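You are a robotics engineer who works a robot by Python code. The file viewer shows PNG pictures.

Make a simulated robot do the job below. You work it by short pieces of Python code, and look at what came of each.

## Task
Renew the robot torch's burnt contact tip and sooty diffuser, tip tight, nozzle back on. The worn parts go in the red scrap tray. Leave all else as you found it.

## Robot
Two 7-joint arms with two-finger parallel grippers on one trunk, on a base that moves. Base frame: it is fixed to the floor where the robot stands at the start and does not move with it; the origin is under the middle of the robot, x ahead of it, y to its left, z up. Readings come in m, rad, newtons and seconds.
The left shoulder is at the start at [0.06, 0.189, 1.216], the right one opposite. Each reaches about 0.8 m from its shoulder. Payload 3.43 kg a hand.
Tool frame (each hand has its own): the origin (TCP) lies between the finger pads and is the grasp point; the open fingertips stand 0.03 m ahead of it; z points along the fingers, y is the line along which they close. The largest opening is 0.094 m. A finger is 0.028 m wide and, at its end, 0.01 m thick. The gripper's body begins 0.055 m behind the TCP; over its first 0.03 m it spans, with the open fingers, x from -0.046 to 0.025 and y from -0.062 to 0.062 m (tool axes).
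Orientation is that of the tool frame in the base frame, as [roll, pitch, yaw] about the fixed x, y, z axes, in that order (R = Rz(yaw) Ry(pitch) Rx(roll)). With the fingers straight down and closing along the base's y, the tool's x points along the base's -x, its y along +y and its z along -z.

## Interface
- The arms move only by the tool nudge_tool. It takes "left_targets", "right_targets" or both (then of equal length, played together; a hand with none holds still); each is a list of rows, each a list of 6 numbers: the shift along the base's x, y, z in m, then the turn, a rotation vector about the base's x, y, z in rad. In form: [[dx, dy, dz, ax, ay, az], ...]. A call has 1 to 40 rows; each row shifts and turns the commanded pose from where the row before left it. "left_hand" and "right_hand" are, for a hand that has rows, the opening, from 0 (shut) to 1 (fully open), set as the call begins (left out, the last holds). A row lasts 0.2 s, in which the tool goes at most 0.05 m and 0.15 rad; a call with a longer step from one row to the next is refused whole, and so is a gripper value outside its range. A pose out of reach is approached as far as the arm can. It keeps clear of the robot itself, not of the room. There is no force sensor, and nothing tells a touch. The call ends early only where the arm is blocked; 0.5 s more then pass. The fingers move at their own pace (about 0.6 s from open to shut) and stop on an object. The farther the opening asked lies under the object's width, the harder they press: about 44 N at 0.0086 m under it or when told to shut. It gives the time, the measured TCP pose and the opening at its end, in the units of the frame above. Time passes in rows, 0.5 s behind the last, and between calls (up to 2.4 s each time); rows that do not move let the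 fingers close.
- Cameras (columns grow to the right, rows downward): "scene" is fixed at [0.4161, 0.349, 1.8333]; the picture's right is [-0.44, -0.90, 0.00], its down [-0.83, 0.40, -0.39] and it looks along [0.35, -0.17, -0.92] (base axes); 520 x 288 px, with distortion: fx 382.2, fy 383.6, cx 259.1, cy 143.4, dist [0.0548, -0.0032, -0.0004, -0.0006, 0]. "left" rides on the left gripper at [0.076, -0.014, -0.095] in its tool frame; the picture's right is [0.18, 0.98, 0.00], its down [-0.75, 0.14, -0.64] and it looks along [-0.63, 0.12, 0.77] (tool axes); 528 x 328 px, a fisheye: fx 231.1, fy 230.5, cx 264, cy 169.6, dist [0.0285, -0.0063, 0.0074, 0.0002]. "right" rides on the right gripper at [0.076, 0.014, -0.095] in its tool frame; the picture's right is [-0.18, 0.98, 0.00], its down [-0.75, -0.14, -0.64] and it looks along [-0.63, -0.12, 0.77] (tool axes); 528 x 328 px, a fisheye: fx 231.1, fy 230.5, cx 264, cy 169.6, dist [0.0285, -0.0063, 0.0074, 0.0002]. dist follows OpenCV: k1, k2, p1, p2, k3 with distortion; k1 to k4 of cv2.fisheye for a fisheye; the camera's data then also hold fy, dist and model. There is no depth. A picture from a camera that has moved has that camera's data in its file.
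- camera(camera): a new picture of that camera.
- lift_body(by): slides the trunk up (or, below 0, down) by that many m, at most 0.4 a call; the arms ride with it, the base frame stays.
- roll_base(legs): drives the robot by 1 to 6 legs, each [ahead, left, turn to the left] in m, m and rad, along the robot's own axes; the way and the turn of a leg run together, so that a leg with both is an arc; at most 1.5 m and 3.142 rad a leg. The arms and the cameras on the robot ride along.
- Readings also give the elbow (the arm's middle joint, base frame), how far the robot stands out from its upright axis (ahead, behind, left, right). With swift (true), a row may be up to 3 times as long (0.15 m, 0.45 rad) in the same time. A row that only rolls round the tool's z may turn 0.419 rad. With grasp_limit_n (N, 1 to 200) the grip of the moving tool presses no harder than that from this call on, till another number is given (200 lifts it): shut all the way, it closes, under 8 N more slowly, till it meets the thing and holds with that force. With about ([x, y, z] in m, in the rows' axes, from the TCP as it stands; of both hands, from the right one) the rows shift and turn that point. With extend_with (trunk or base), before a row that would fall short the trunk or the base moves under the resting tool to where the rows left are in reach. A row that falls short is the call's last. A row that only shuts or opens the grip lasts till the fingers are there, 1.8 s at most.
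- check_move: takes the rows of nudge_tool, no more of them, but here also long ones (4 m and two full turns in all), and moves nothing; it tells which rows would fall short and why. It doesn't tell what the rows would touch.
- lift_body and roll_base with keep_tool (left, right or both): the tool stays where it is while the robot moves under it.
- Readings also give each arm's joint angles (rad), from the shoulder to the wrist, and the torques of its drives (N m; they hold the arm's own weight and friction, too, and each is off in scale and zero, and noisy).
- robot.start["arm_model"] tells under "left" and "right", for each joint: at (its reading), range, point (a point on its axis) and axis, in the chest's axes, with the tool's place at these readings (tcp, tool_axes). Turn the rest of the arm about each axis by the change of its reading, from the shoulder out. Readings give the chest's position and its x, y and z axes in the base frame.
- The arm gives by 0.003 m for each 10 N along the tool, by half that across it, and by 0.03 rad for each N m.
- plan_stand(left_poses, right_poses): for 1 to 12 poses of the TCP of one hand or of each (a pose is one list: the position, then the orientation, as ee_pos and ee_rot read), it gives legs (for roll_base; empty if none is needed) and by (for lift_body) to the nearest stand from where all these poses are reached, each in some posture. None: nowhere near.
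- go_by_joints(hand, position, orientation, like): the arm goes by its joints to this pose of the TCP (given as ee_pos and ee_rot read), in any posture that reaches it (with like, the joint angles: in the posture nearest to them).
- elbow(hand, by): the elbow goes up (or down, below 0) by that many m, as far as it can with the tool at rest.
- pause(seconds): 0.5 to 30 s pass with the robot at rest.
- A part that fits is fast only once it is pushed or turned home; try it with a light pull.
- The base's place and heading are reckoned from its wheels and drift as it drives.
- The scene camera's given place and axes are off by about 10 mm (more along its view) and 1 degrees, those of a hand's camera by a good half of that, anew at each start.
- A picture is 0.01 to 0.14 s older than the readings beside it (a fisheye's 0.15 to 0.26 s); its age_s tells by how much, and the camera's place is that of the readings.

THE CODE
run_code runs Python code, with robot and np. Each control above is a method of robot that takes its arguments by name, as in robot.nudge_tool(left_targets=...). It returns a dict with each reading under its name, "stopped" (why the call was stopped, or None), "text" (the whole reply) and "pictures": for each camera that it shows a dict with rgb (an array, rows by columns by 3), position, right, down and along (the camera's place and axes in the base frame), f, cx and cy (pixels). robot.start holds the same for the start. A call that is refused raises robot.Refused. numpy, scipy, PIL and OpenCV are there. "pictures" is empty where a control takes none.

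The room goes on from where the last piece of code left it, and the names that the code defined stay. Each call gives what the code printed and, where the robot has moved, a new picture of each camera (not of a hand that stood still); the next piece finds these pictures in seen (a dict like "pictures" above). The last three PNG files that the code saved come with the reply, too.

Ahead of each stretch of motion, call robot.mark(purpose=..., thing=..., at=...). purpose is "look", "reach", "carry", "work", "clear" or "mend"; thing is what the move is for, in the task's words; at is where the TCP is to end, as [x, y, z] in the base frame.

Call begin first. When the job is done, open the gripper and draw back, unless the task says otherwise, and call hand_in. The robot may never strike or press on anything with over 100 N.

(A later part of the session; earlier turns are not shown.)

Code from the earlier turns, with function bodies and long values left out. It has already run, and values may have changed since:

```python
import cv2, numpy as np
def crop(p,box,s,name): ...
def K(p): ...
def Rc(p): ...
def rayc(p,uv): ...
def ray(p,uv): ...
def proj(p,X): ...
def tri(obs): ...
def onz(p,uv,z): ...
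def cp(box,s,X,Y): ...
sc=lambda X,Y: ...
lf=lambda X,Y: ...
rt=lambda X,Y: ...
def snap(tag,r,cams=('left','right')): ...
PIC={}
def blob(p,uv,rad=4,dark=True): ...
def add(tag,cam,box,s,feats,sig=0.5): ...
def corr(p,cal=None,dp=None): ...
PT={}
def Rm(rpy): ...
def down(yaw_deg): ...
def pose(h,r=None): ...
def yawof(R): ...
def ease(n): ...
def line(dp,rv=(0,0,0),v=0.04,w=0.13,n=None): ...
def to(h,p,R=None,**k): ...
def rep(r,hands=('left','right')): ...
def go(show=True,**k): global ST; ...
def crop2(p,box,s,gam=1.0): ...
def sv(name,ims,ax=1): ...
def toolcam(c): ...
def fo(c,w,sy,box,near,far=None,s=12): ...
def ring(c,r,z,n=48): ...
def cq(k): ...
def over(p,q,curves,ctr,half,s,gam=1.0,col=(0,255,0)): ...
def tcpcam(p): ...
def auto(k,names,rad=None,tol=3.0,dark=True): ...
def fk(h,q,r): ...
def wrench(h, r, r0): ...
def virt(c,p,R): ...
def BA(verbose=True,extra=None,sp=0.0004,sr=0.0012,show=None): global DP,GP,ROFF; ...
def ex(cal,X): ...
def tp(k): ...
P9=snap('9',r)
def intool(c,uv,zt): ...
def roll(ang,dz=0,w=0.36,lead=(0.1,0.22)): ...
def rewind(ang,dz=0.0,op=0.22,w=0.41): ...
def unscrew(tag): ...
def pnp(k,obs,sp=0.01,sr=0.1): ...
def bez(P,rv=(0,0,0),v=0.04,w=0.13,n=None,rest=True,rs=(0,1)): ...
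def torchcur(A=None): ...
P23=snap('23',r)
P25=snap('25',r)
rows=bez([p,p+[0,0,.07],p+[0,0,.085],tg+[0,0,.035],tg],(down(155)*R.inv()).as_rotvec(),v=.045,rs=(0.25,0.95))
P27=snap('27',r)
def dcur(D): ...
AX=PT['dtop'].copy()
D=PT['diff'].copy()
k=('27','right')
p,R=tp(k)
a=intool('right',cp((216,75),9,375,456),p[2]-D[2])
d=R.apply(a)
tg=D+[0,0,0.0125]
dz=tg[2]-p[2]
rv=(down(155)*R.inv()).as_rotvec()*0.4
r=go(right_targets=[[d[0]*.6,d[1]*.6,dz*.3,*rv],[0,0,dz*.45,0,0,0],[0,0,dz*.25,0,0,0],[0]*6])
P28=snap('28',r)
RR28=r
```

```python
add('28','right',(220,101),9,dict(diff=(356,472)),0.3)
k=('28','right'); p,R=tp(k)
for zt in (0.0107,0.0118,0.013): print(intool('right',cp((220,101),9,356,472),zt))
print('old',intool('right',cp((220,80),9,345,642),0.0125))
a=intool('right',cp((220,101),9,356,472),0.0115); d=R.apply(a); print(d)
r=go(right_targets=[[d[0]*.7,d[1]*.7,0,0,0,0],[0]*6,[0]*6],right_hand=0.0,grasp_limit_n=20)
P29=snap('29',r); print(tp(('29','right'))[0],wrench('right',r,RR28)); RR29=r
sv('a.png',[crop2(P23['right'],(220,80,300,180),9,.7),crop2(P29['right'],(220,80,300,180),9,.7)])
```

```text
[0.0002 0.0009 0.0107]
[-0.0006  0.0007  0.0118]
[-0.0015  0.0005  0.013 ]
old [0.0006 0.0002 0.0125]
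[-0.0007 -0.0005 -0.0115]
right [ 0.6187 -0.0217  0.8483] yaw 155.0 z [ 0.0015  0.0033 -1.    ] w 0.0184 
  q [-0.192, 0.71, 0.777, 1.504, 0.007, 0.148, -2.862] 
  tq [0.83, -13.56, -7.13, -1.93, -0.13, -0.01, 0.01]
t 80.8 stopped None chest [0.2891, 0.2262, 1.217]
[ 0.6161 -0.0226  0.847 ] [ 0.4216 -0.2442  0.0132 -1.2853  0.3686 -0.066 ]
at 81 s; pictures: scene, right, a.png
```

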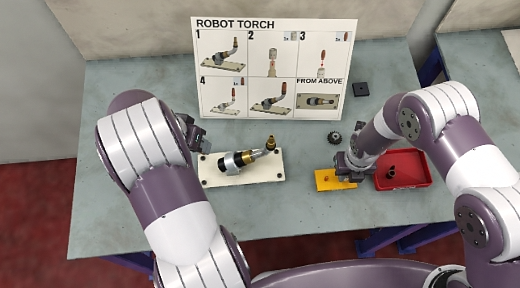

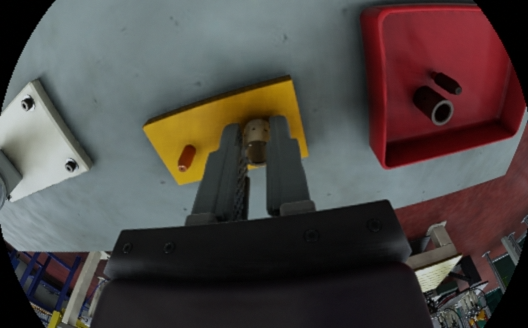

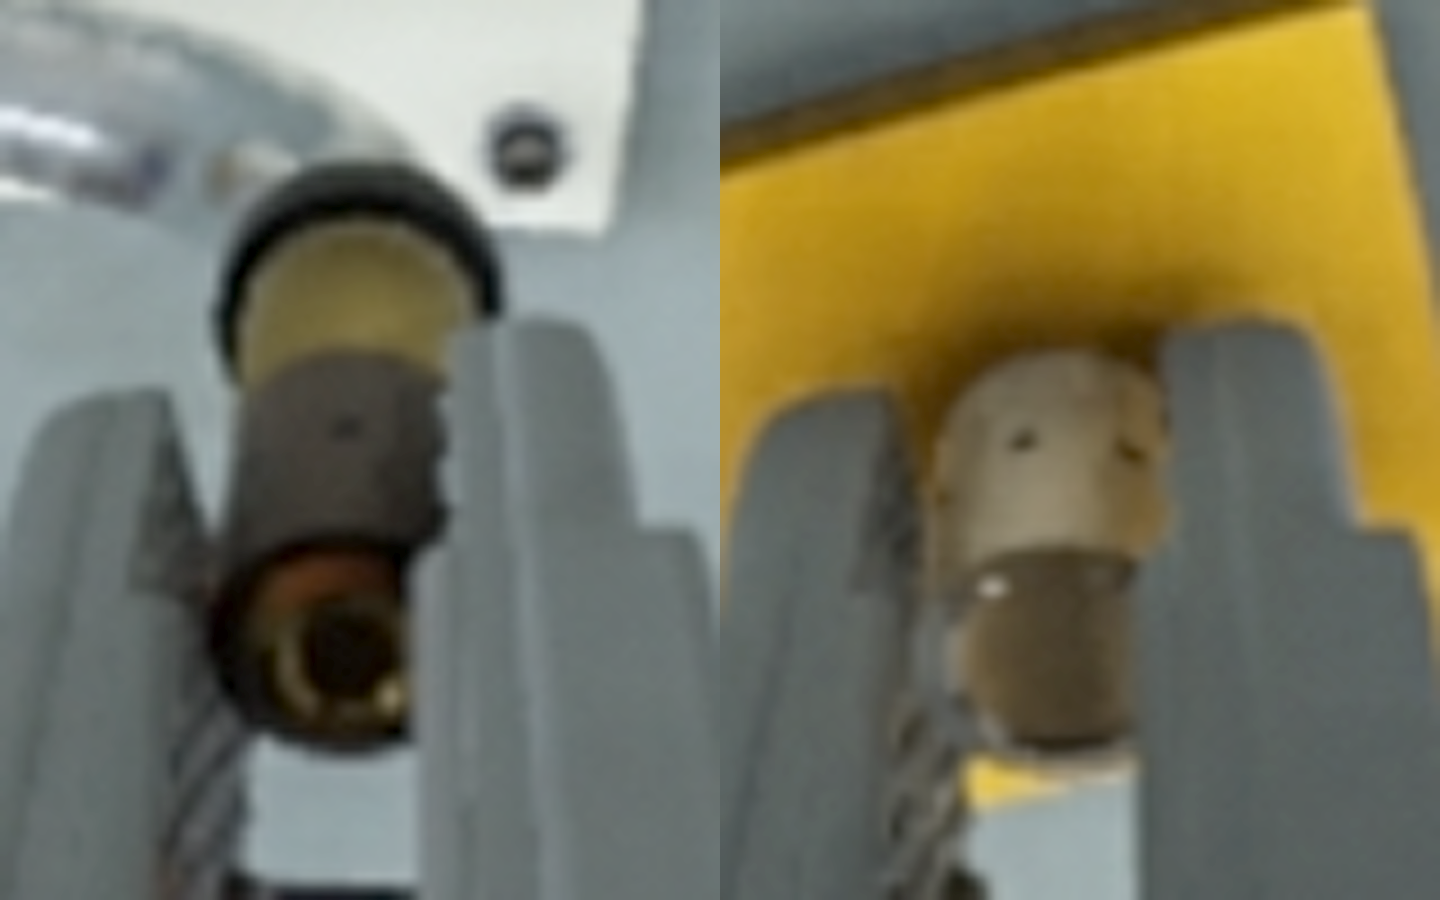

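```python
def best(k):
    p,R=tp(k); P=PIC[k]; off=np.array([-.0019,-.0009,-.0008]) if k[1]=='right' else np.array([0,0,0.])
    return (p+P['tcp']+off)/2,R
p,R=best(('29','right'))
tg=np.array([AX[0],AX[1],1.047]); p1=p+[0,0,.022]
rows=[[0,0,.008,0,0,0],[0,0,.014,0,0,0]]+bez([p1,p1+[0,0,.12],p1+[0.01,0.01,.24],tg+[-.03,-.04,.06],tg+[0,0,.04],tg],(down(175)*R.inv()).as_rotvec(),v=.045,rs=(0.1,0.9))
print(p+np.cumsum(np.array(rows)[:,:3],0))
robot.mark(purpose='carry',thing='new diffuser',at=list(tg))
r=go(right_targets=rows)
P30=snap('30',r); print(best(('30','right'))[0],tp(('30','right'))[1].as_matrix()[:,2]); RR30=r
sv('a.png',[crop2(P25['left'],(69,109,129,179),12,.8),crop2(P30['left'],(69,109,129,179),12,.8)])
sv('b.png',[crop2(P25['right'],(230,80,290,170),12,.7),crop2(P30['right'],(230,80,290,170),12,.7)])
```

```text
[[ 0.6165 -0.0226  0.8552]
 [ 0.6165 -0.0226  0.8692]
 [ 0.6165 -0.0226  0.8829]
 [ 0.617  -0.022   0.9065]
 [ 0.6188 -0.0198  0.9381]
 [ 0.6233 -0.0141  0.975 ]
 [ 0.6325 -0.002   1.0136]
 [ 0.6482  0.0188  1.0485]
 [ 0.6695  0.0473  1.0733]
 [ 0.693   0.0792  1.0856]
 [ 0.7153  0.1094  1.0862]
 [ 0.7331  0.1336  1.0769]
 [ 0.7428  0.1467  1.0603]
 [ 0.7445  0.1489  1.047 ]
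 [ 0.7445  0.1489  1.047 ]]
right [0.7449 0.1474 1.0502] yaw 175.1 z [ 0.002   0.0004 -1.    ] w 0.0184 
  q [-0.595, 0.635, 0.37, 1.258, -0.002, 0.873, -2.805] 
  tq [0.69, -15.6, -10.11, -5.04, -0.04, 0.06, -0.04]
t 84.8 stopped None chest [0.2898, 0.2264, 1.217]
[0.7431 0.1468 1.0485] [ 0.0045 -0.0011 -1.    ]
at 85 s; pictures: scene, right, a.png, b.png
```

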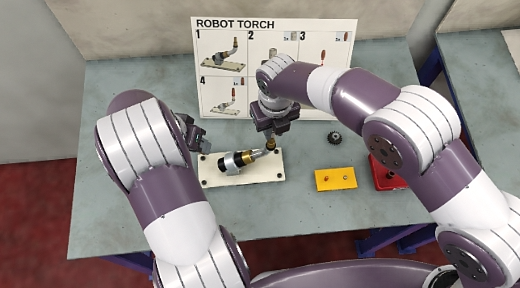

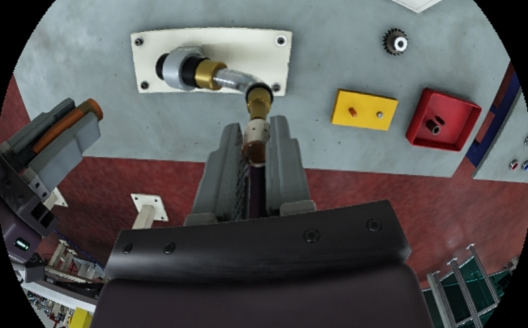

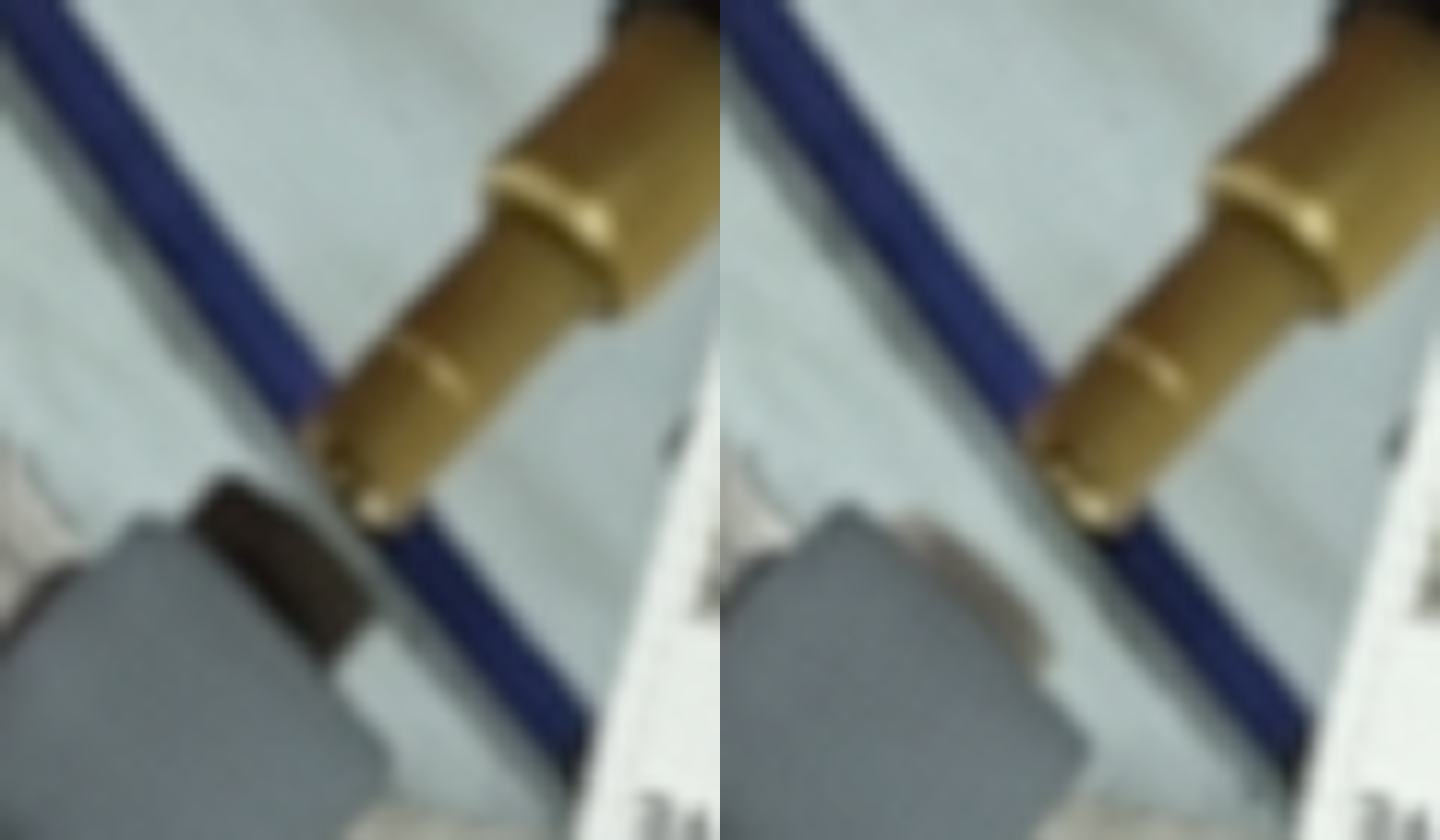

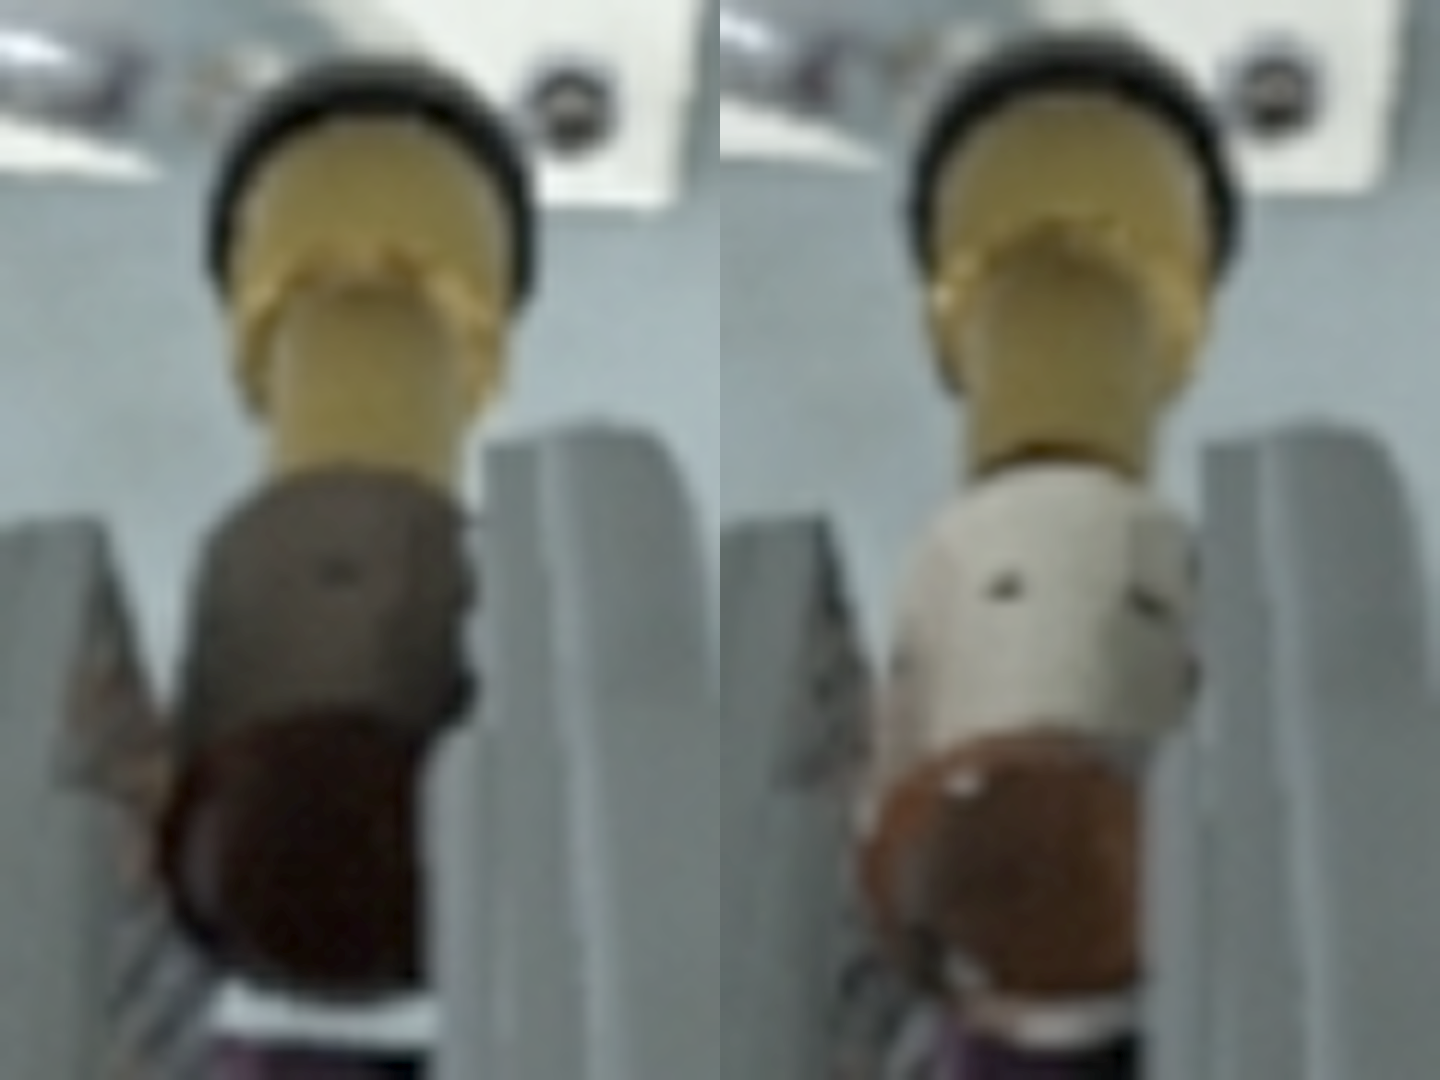

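```python
def vq(k,p=None):
    pp,R=best(k); return virt(k[1],pp if p is None else p,R)
def postcur(A): return [ring(A,.0063,.9985,32),ring(A,.0063,.973,32),ring(A,.0098,.9715),ring(A,.0098,.951),ring(A,.0128,.951),ring(A,.0128,.945)]
def toolcur(k,x,y,z0,z1,r):
    p,R=best(k); return [p+R.apply(ring([x,y],r,z)) for z in (z0,z1)]
k=('30','right'); q=vq(k)
im1=over(P30['right'],q,postcur(AX)+toolcur(k,.001,0,.009,.036,.0093),np.r_[AX[:2],0.995],(30,45),12,.7)
im2=over(P30['left'],cq(('8','left')),postcur(AX)+toolcur(k,.001,0,.009,.036,.0093),np.r_[AX[:2],0.99],(35,45),12,.8)
sv('a.png',[im2,im1])
```

```text
box (np.int64(226), np.int64(74)) s 12
box (np.int64(68), np.int64(97)) s 12
at 85 s; pictures: a.png
```

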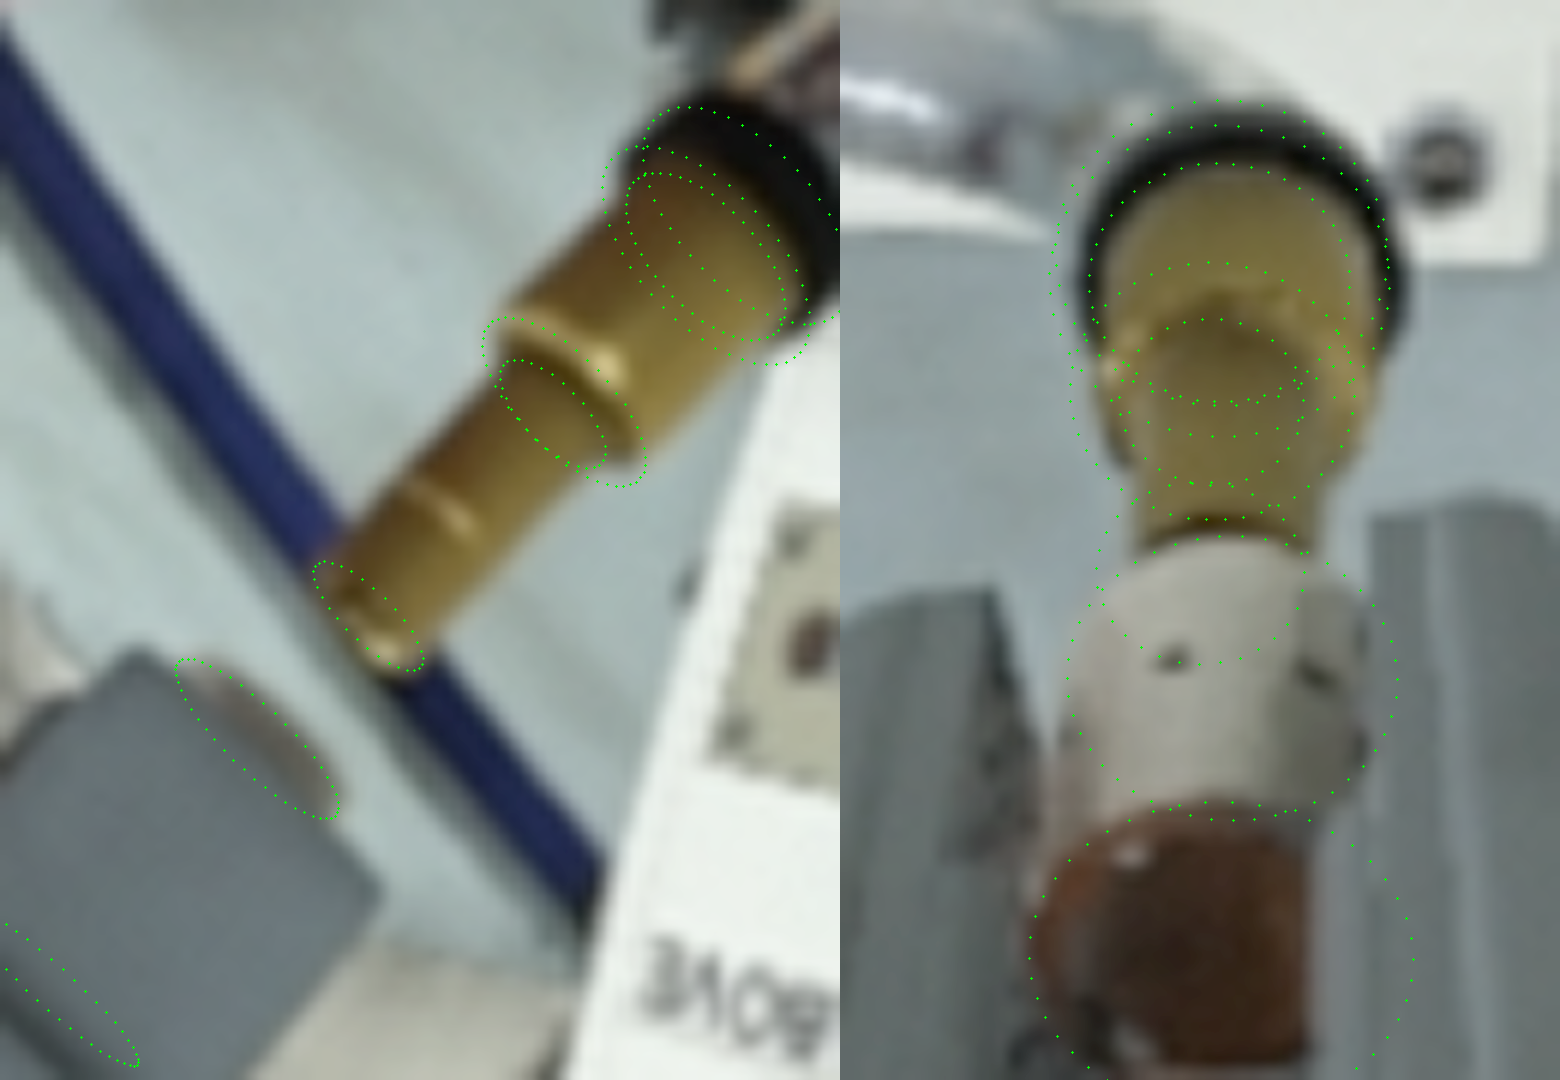

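```python
robot.mark(purpose='carry',thing='new diffuser',at=[AX[0],AX[1],1.008])
r=go(right_targets=[[0,0.0005,-.005,0,0,0],[0,0,-.006,0,0,0],[0,0,-.005,0,0,0],[0,0,-.003,0,0,0]])
P31=snap('31',r); print(best(('31','right'))[0],wrench('right',r,RR30)); RR31=r
sv('a.png',[crop2(P31['left'],(69,109,129,179),12,.8),crop2(P31['right'],(230,90,290,160),12,.7)])
```

```text
right [0.7443 0.1491 1.0292] yaw 175.1 z [ 0.002   0.0004 -1.    ] w 0.0184 
  q [-0.597, 0.663, 0.386, 1.255, -0.002, 0.833, -2.801] 
  tq [0.69, -15.82, -10.09, -5.06, -0.08, -0.01, -0.04]
t 85.9 stopped None chest [0.2898, 0.2264, 1.217]
[0.7428 0.1485 1.0287] [-0.5459 -0.1495  0.1252 -0.0037 -0.1923  0.0002]
at 86 s; pictures: scene, right, a.png
```

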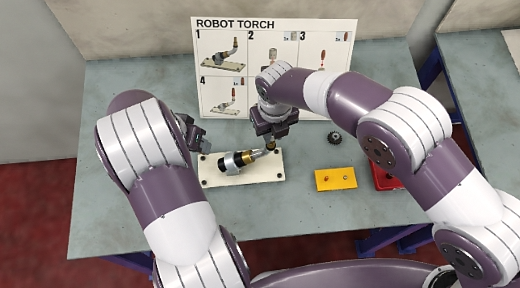

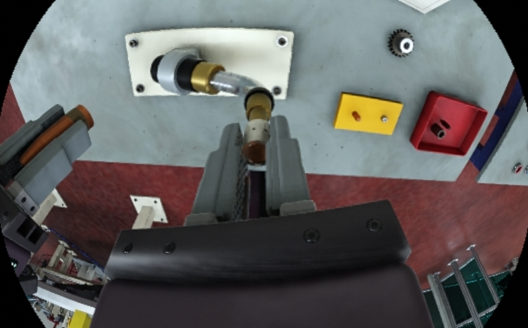

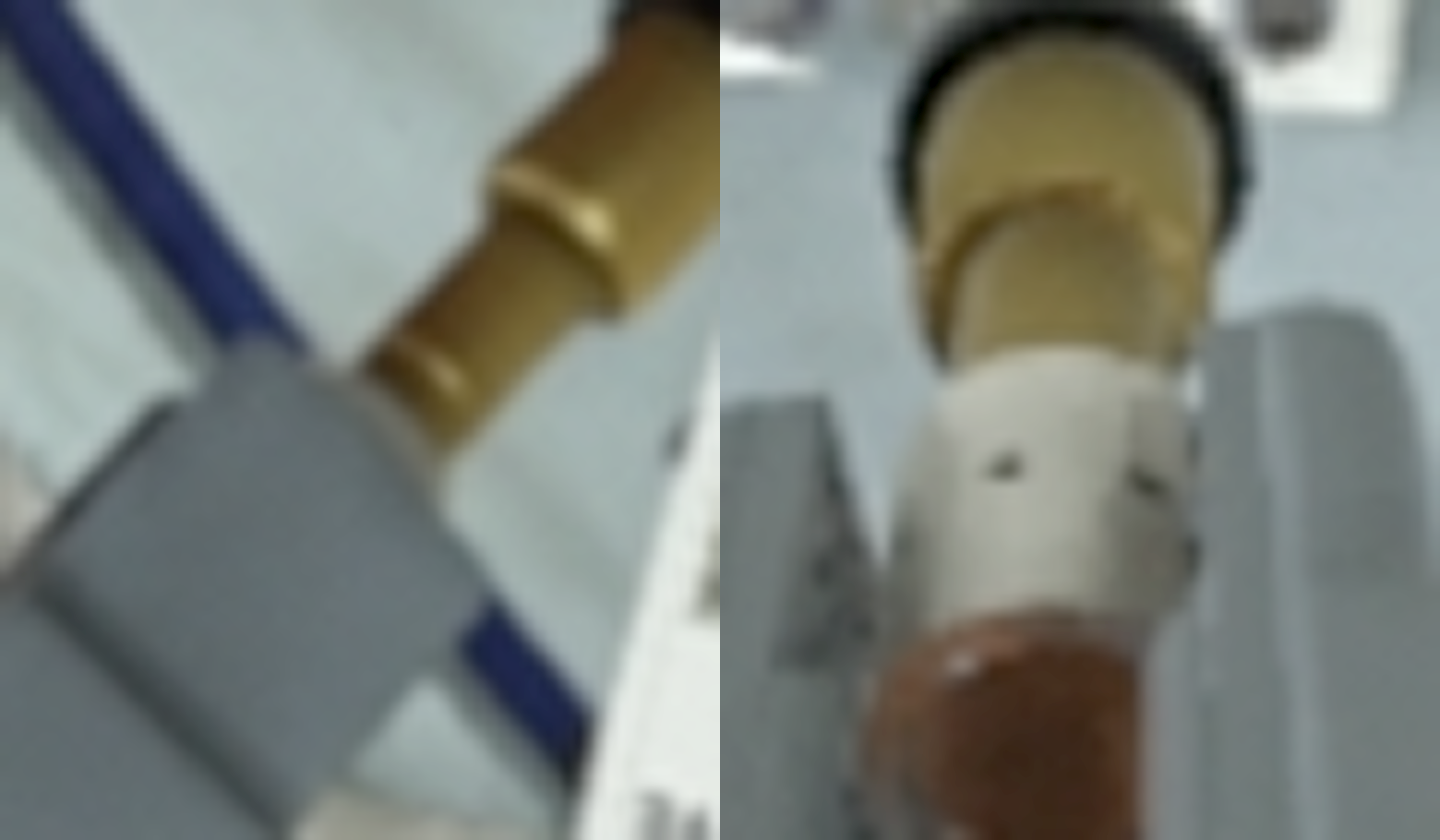

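```python
r=go(right_targets=[[0,0,-.006,0,0,0],[0,0,-.008,0,0,0],[0,0,-.006,0,0,0],[0,0,-.003,0,0,0],[0]*6])
P32=snap('32',r); print(best(('32','right'))[0],wrench('right',r,RR31)); RR32=r
sv('a.png',[crop2(P32['left'],(79,99,139,169),12,.8),crop2(P32['right'],(230,95,290,165),12,.7)])
```

```text
right [0.7442 0.1489 1.0087] yaw 175.2 z [ 0.0062  0.0021 -1.    ] w 0.0184 
  q [-0.597, 0.7, 0.405, 1.244, 0.0, 0.784, -2.803] 
  tq [1.39, -12.34, -7.68, -3.49, -0.35, 0.36, -0.03]
t 87.0 stopped None chest [0.2891, 0.2273, 1.2165]
[0.7427 0.1481 1.0079] [ 1.1639 -1.2035 -6.1478 -0.2227  0.4867 -0.0108]
at 87 s; pictures: scene, right, a.png
```

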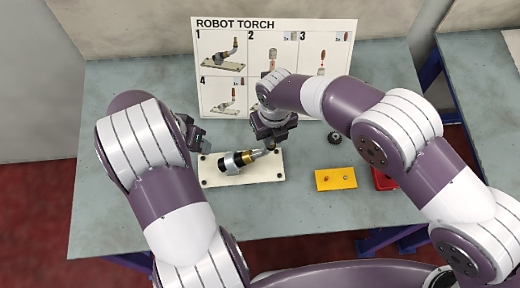

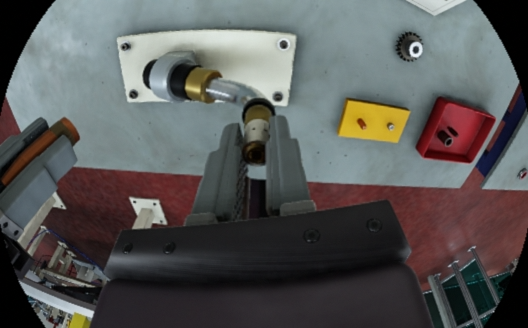

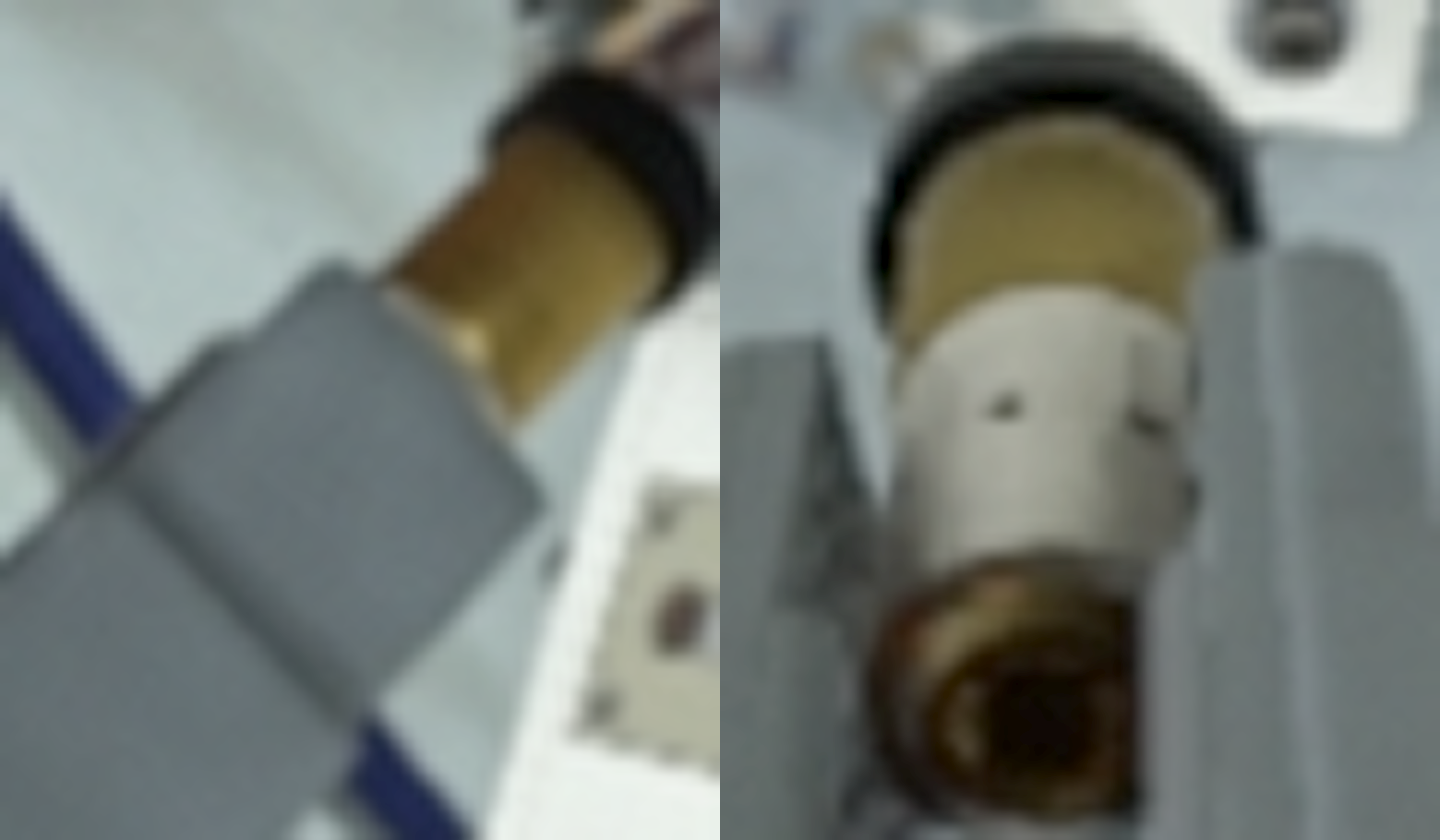

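```python
robot.mark(purpose='clear',thing='new diffuser',at=[AX[0],AX[1],1.04])
p,R=best(('32','right')); p=p+[0,0,-.0022]
r=go(right_targets=[[0,0,.001,0,0,0],[0]*6,[0,0,.012,0,0,0],[0,0,.022,0,0,0]],right_hand=0.32)
P33=snap('33',r); p,R=best(('33','right'))
TIP=PT['tip'].copy(); tg=TIP+[0,0,0.045]
rows=bez([p,p+[-.005,-.005,.02],p+[-.08,-.09,.02],tg+[0,0,.12],tg+[0,0,.05],tg],(down(164)*R.inv()).as_rotvec(),v=.046,rs=(0.1,0.9))
print(p+np.cumsum(np.array(rows)[:,:3],0))
robot.mark(purpose='reach',thing='new contact tip',at=list(tg))
r=go(right_targets=rows,right_hand=0.24)
P34=snap('34',r); print(best(('34','right'))[0]); RR34=r
def tcur(D): return [ring(D,.0028,D[2],20),ring(D,.0044,D[2]-.004,30),ring(D,.0044,D[2]-.022,30)]
sv('a.png',[crop2(P34['left'],(59,99,139,199),9,.8),over(P34['right'],vq(('34','right')),tcur(TIP),TIP,(40,50),9,.9)])
sv('b.png',[crop2(P33['right'],(230,80,290,160),12,.8)])
```

```text
right [0.746  0.1501 1.0408] yaw 175.1 z [ 0.003   0.0003 -1.    ] w 0.0299 
  q [-0.597, 0.644, 0.379, 1.258, -0.002, 0.853, -2.801] 
  tq [0.47, -15.03, -10.29, -5.19, -0.05, 0.06, -0.03]
t 88.6 stopped None chest [0.2887, 0.228, 1.2173]
[[0.7354 0.1398 1.0474]
 [0.7176 0.1198 1.0491]
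 [0.6946 0.0939 1.0417]
 [0.6708 0.0672 1.0227]
 [0.6516 0.0457 0.9918]
 [0.6405 0.0333 0.9548]
 [0.6362 0.0285 0.9199]
 [0.6353 0.0275 0.893 ]
 [0.6353 0.0274 0.8781]
 [0.6353 0.0274 0.8781]]
right [0.6366 0.0294 0.8819] yaw 163.9 z [-0.0041  0.0039 -1.    ] w 0.0229 
  q [-0.342, 0.646, 0.728, 1.531, 0.019, 0.241, -2.88] 
  tq [0.19, -13.53, -7.79, -2.39, -0.12, -0.04, 0.01]
t 91.0 stopped None chest [0.2883, 0.2276, 1.2173]
[0.6344 0.0291 0.8804]
box (np.int64(220), np.int64(71)) s 9
at 91 s; pictures: scene, right, a.png, b.png
```

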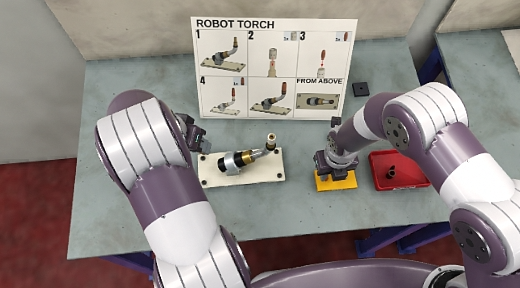

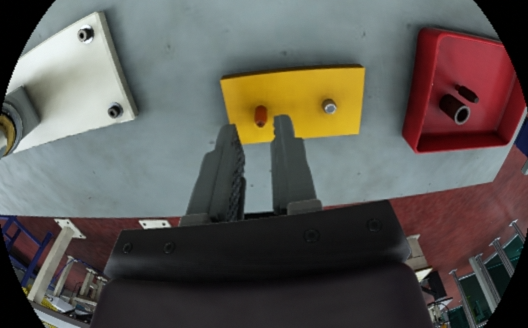

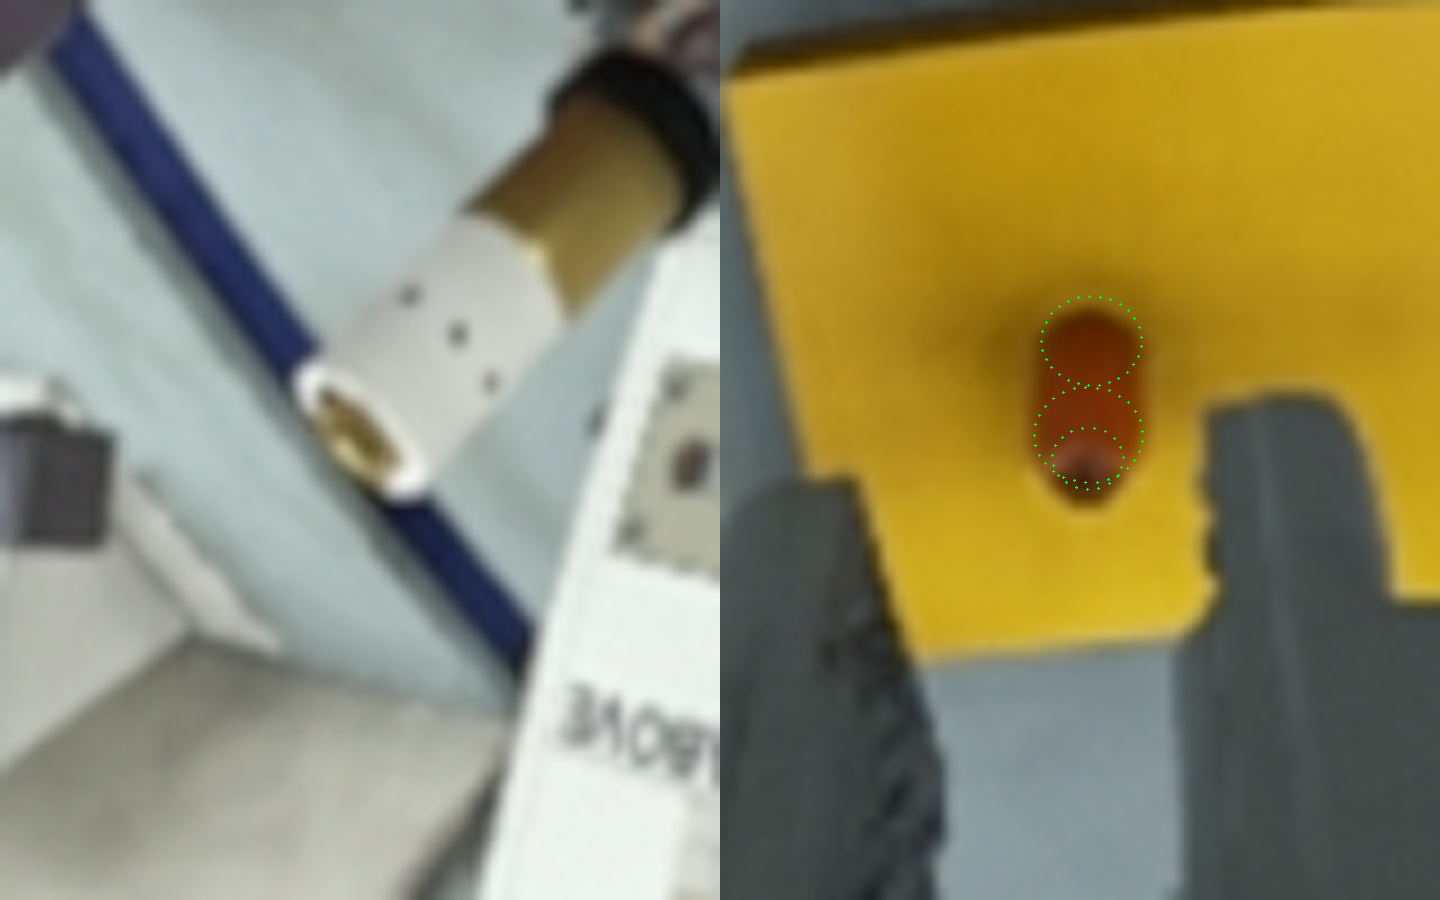

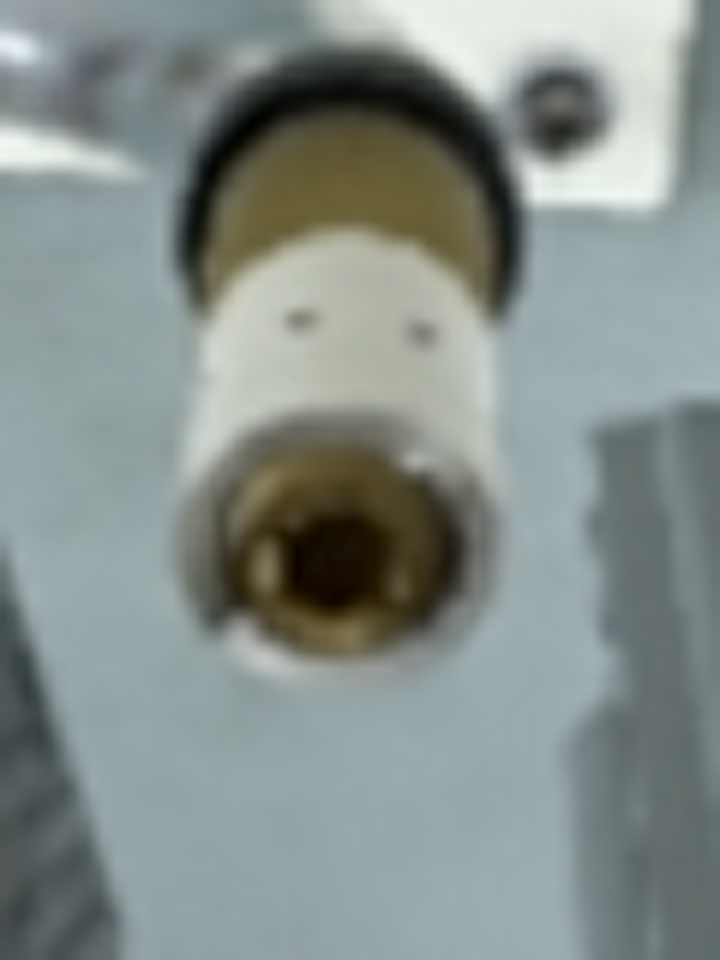

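```python
add('34','right',(220-80,71),9,dict(tip=(1085,479),y_bl=(724,88)),0.3)
auto(('34','right'),['s5','s6'],tol=2.5)
BA(extra=ex,show=['otip','dtop','hole','diff','tip','y_bl','y_br'])
TIP=PT['tip'].copy()
k=('34','right'); p,R=tp(k); print(p,best(k)[0])
a=intool('right',cp((220-80,71),9,1085,479),p[2]-TIP[2]); d=R.apply(a); print(a,d,TIP-p)
tg=np.array([TIP[0],TIP[1],TIP[2]+0.0135]); dz=tg[2]-p[2]
rv=(down(164)*R.inv()).as_rotvec()*0.6
robot.mark(purpose='reach',thing='new contact tip',at=list(tg))
r=go(right_targets=[[d[0]*.8,d[1]*.8,dz*.3,*rv],[0,0,dz*.45,0,0,0],[0,0,dz*.25,0,0,0],[0]*6])
P35=snap('35',r); print(best(('35','right'))[0]); RR35=r
sv('a.png',[over(P35['right'],vq(('35','right')),tcur(TIP),TIP,(30,40),12,.8),crop2(P9['right'],(228,108,288,188),12,.7)])
```

```text
('34', 'right') s5 [285.1  51. ] [-0.7  2.5] 3
('34', 'right') s6 [364.5  31.6] [-0.9  2.3] 3
cost 241.18006938946507 n 575 224
L [ 0.0025 -0.0015  0.0012 -0.0066  0.0013 -0.0004] [0.0002 0.0006 0.0008 0.0014 0.0012 0.0011]
R [ 0.0045  0.0008 -0.0056 -0.0007 -0.0044  0.0075] [0.0002 0.0006 0.0008 0.0012 0.0011 0.0011]
G [ 0.0135  0.0297 -0.0002  0.001   0.0245 -0.0653  0.0215  0.0391] LOFF [-0.0017 -0.0012 -0.0007]
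diff [ 0.6164 -0.023   0.8373] [0.3 0.3 1. ]
dtop [0.7445 0.149  0.9989] [0.3 0.3 1. ]
hole [0.7445 0.1489 1.0006] [1.7 0.7 2.9]
otip [0.7442 0.1491 1.0209] [0.3 0.3 1. ]
tip [0.6351 0.028  0.8335] [0.3 0.3 1. ]
y_bl [0.6724 0.0431 0.8113] [0.3 0.3 1. ]
y_br [ 0.6351 -0.061   0.811 ] [0.4 0.4 1.2]
{('0', 'left'): {'y_fr': [-1.0, -0.0]}, ('0', 'scene'): {'t_fl': [1.5, -1.4]}, ('1', 'left'): {'noz': [-0.8, -0.0]}, ('18b', 'right'): {'y_fl': [-0.8, -0.5], 't_fl': [-1.5, 0.1]}, ('7', 'right'): {'otip': [-0.5, 0.8], 'dtop': [-1.6, -0.1]}, ('8', 'right'): {'fl': [-0.9, 0.1], 'y_bl': [1.1, 0.7]}}
[0.6352 0.029  0.8797] [0.635  0.0288 0.8804]
[0.0005 0.0011 0.0462] [-0.     -0.001  -0.0462] [-0.0001 -0.0011 -0.0462]
right [0.6383 0.0277 0.8458] yaw 163.9 z [ 0.0018 -0.0011 -1.    ] w 0.0229 
  q [-0.339, 0.75, 0.742, 1.457, 0.002, 0.188, -2.868] 
  tq [0.52, -14.03, -7.43, -2.02, -0.05, -0.05, -0.02]
t 92.0 stopped None chest [0.2885, 0.2276, 1.2173]
[0.636  0.0266 0.8453]
box (np.int64(226), np.int64(114)) s 12
at 92 s; pictures: scene, right, a.png
```

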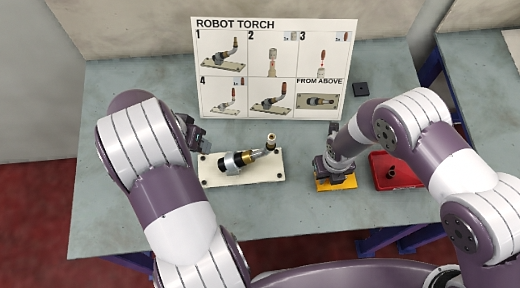

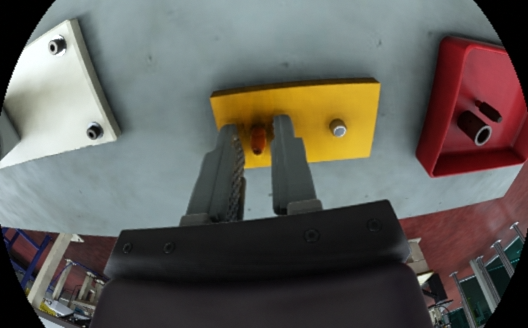

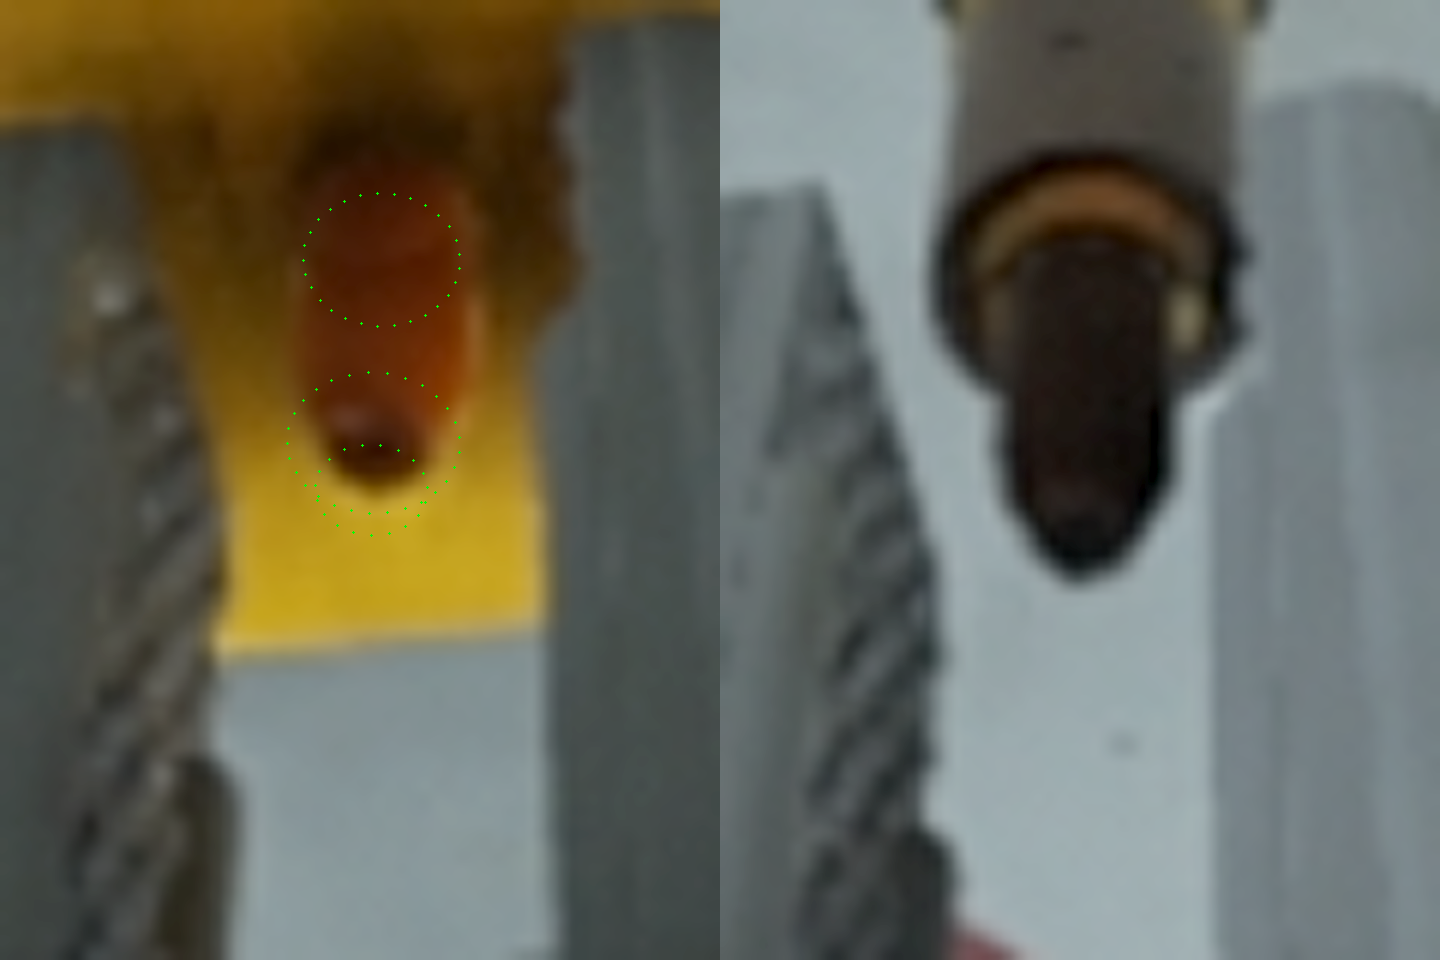

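```python
sv('a.png',[crop2(P35['right'],(40,20,400,180),4,.9),crop2(P34['right'],(40,10,400,170),4,.9)],0)
```

```text
at 92 s; pictures: a.png
```

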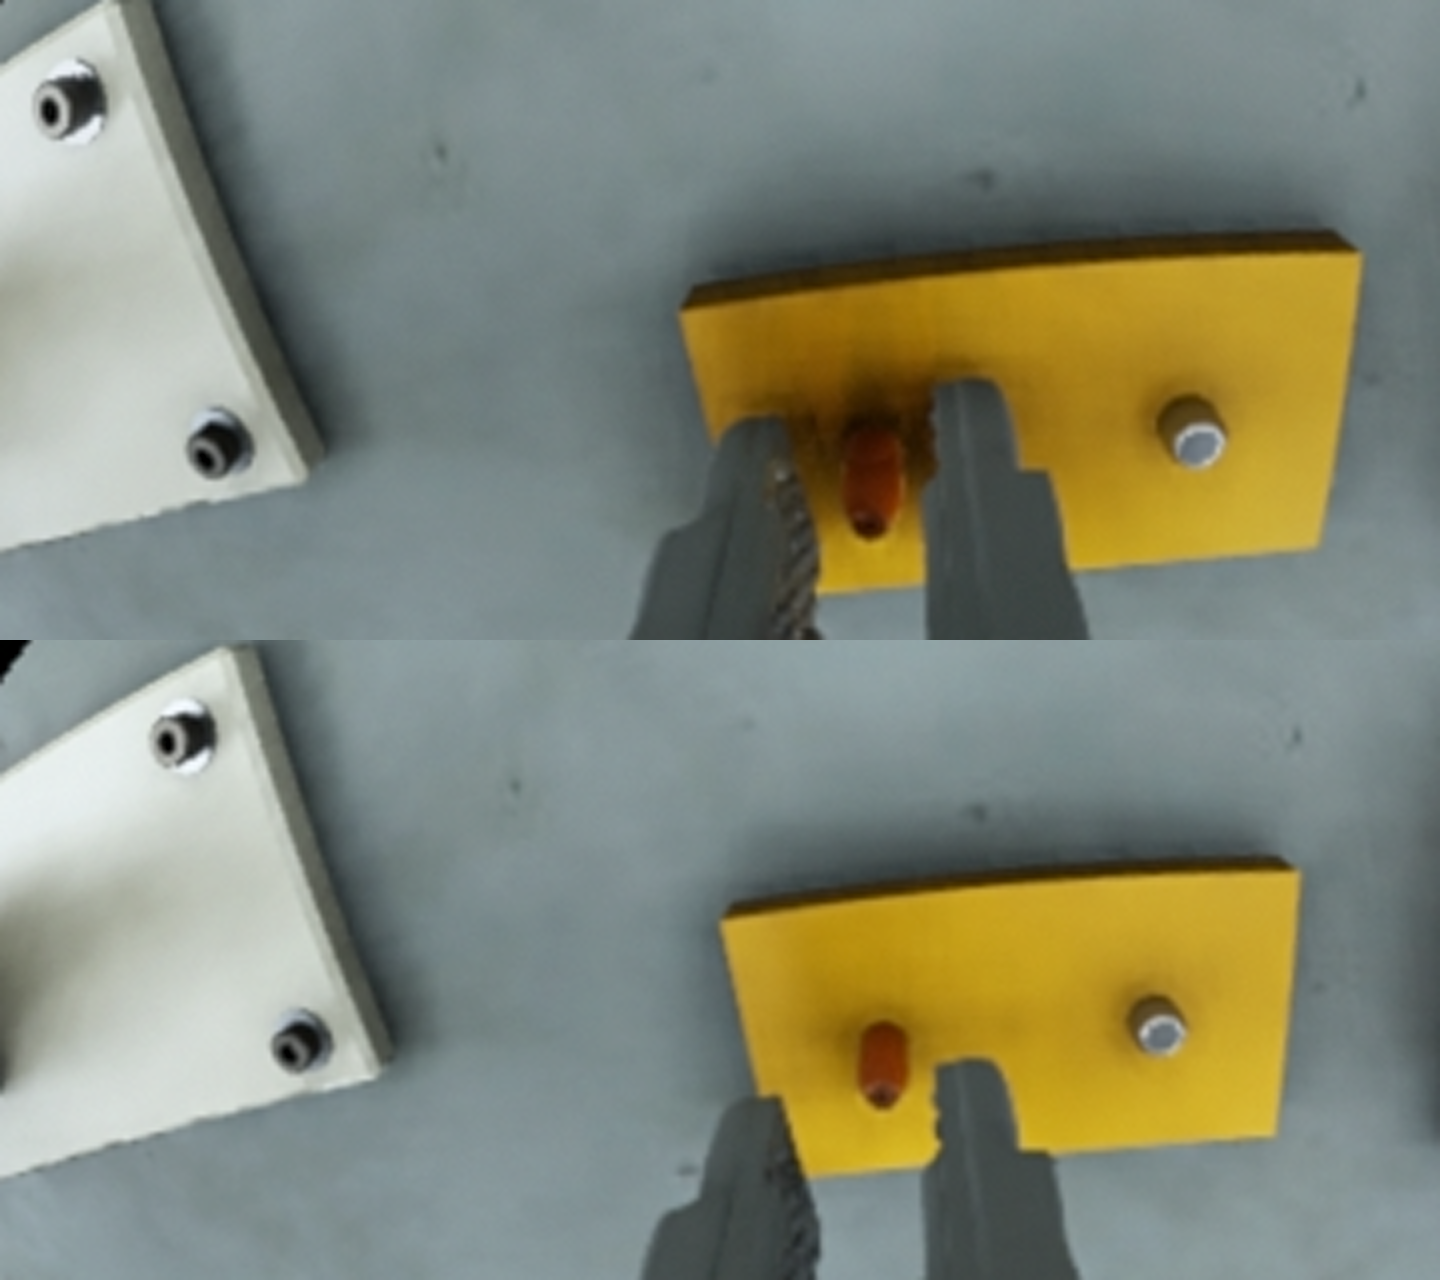

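```python
add('35','right',(40,20),4,dict(y_bl=(680,311),y_br=(1363,251),y_fr=(1320,548),s5=(985,178),s6=(1359,91),s9=(441,153),peg=(1198,444),brh=(50,110),frh=(205,457)),0.35)
add('35','right',(226,114),12,dict(tip=(378,450)),0.3)
add('34','right',(40,10-160),4,dict(y_br=(1301,869),y_fr=(1277,1136),s5=(978,812),s6=(1296,736),s9=(516,786),peg=(1160,1033),brh=(167,742),frh=(290,1050),s2=(686,1170)),0.35)
BA(extra=ex,sp=0.0007,show=['otip','dtop','diff','tip','y_bl','y_br','peg'])
TIP=PT['tip'].copy()
k=('35','right'); p,R=tp(k); print(p,best(k)[0],R.inv().apply(TIP-p),R.as_matrix()[:,2])
```

```text
cost 227.14334821660952 n 617 239
L [ 0.0025 -0.0018  0.0013 -0.007   0.0017 -0.0005] [0.0002 0.0006 0.0008 0.0015 0.0013 0.0012]
R [ 0.0045  0.0005 -0.0055 -0.0006 -0.0042  0.0074] [0.0002 0.0007 0.0008 0.0012 0.0012 0.0012]
G [ 0.0135  0.0298 -0.0001  0.001   0.0246 -0.0651  0.0215  0.0392] LOFF [-0.0015 -0.0011 -0.0006]
diff [ 0.6165 -0.0232  0.8365] [0.4 0.4 1.1]
dtop [0.7446 0.1494 0.9988] [0.4 0.4 1. ]
otip [0.7443 0.1494 1.0205] [0.4 0.4 1. ]
peg [ 0.6194 -0.0227  0.8219] [2.1 0.5 3.5]
tip [0.6352 0.0277 0.8327] [0.4 0.3 1.1]
y_bl [0.6725 0.0428 0.8103] [0.3 0.3 1.1]
y_br [ 0.6351 -0.0611  0.8105] [0.4 0.4 1.2]
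{('0', 'left'): {'y_fr': [-1.1, -0.1]}, ('0', 'scene'): {'t_fl': [1.5, -1.4]}, ('18b', 'right'): {'y_fl': [-0.8, -0.5], 't_fl': [-1.6, 0.1]}, ('7', 'right'): {'dtop': [-1.2, -0.2]}, ('8', 'right'): {'fl': [-0.7, 0.0], 'y_bl': [1.3, 0.7]}}
[0.6353 0.0271 0.8468] [0.6359 0.027  0.8459] [-0.0002 -0.0005  0.0142] [ 0.001   0.0007 -1.    ]
at 92 s; pictures: none, as the robot has not moved
```

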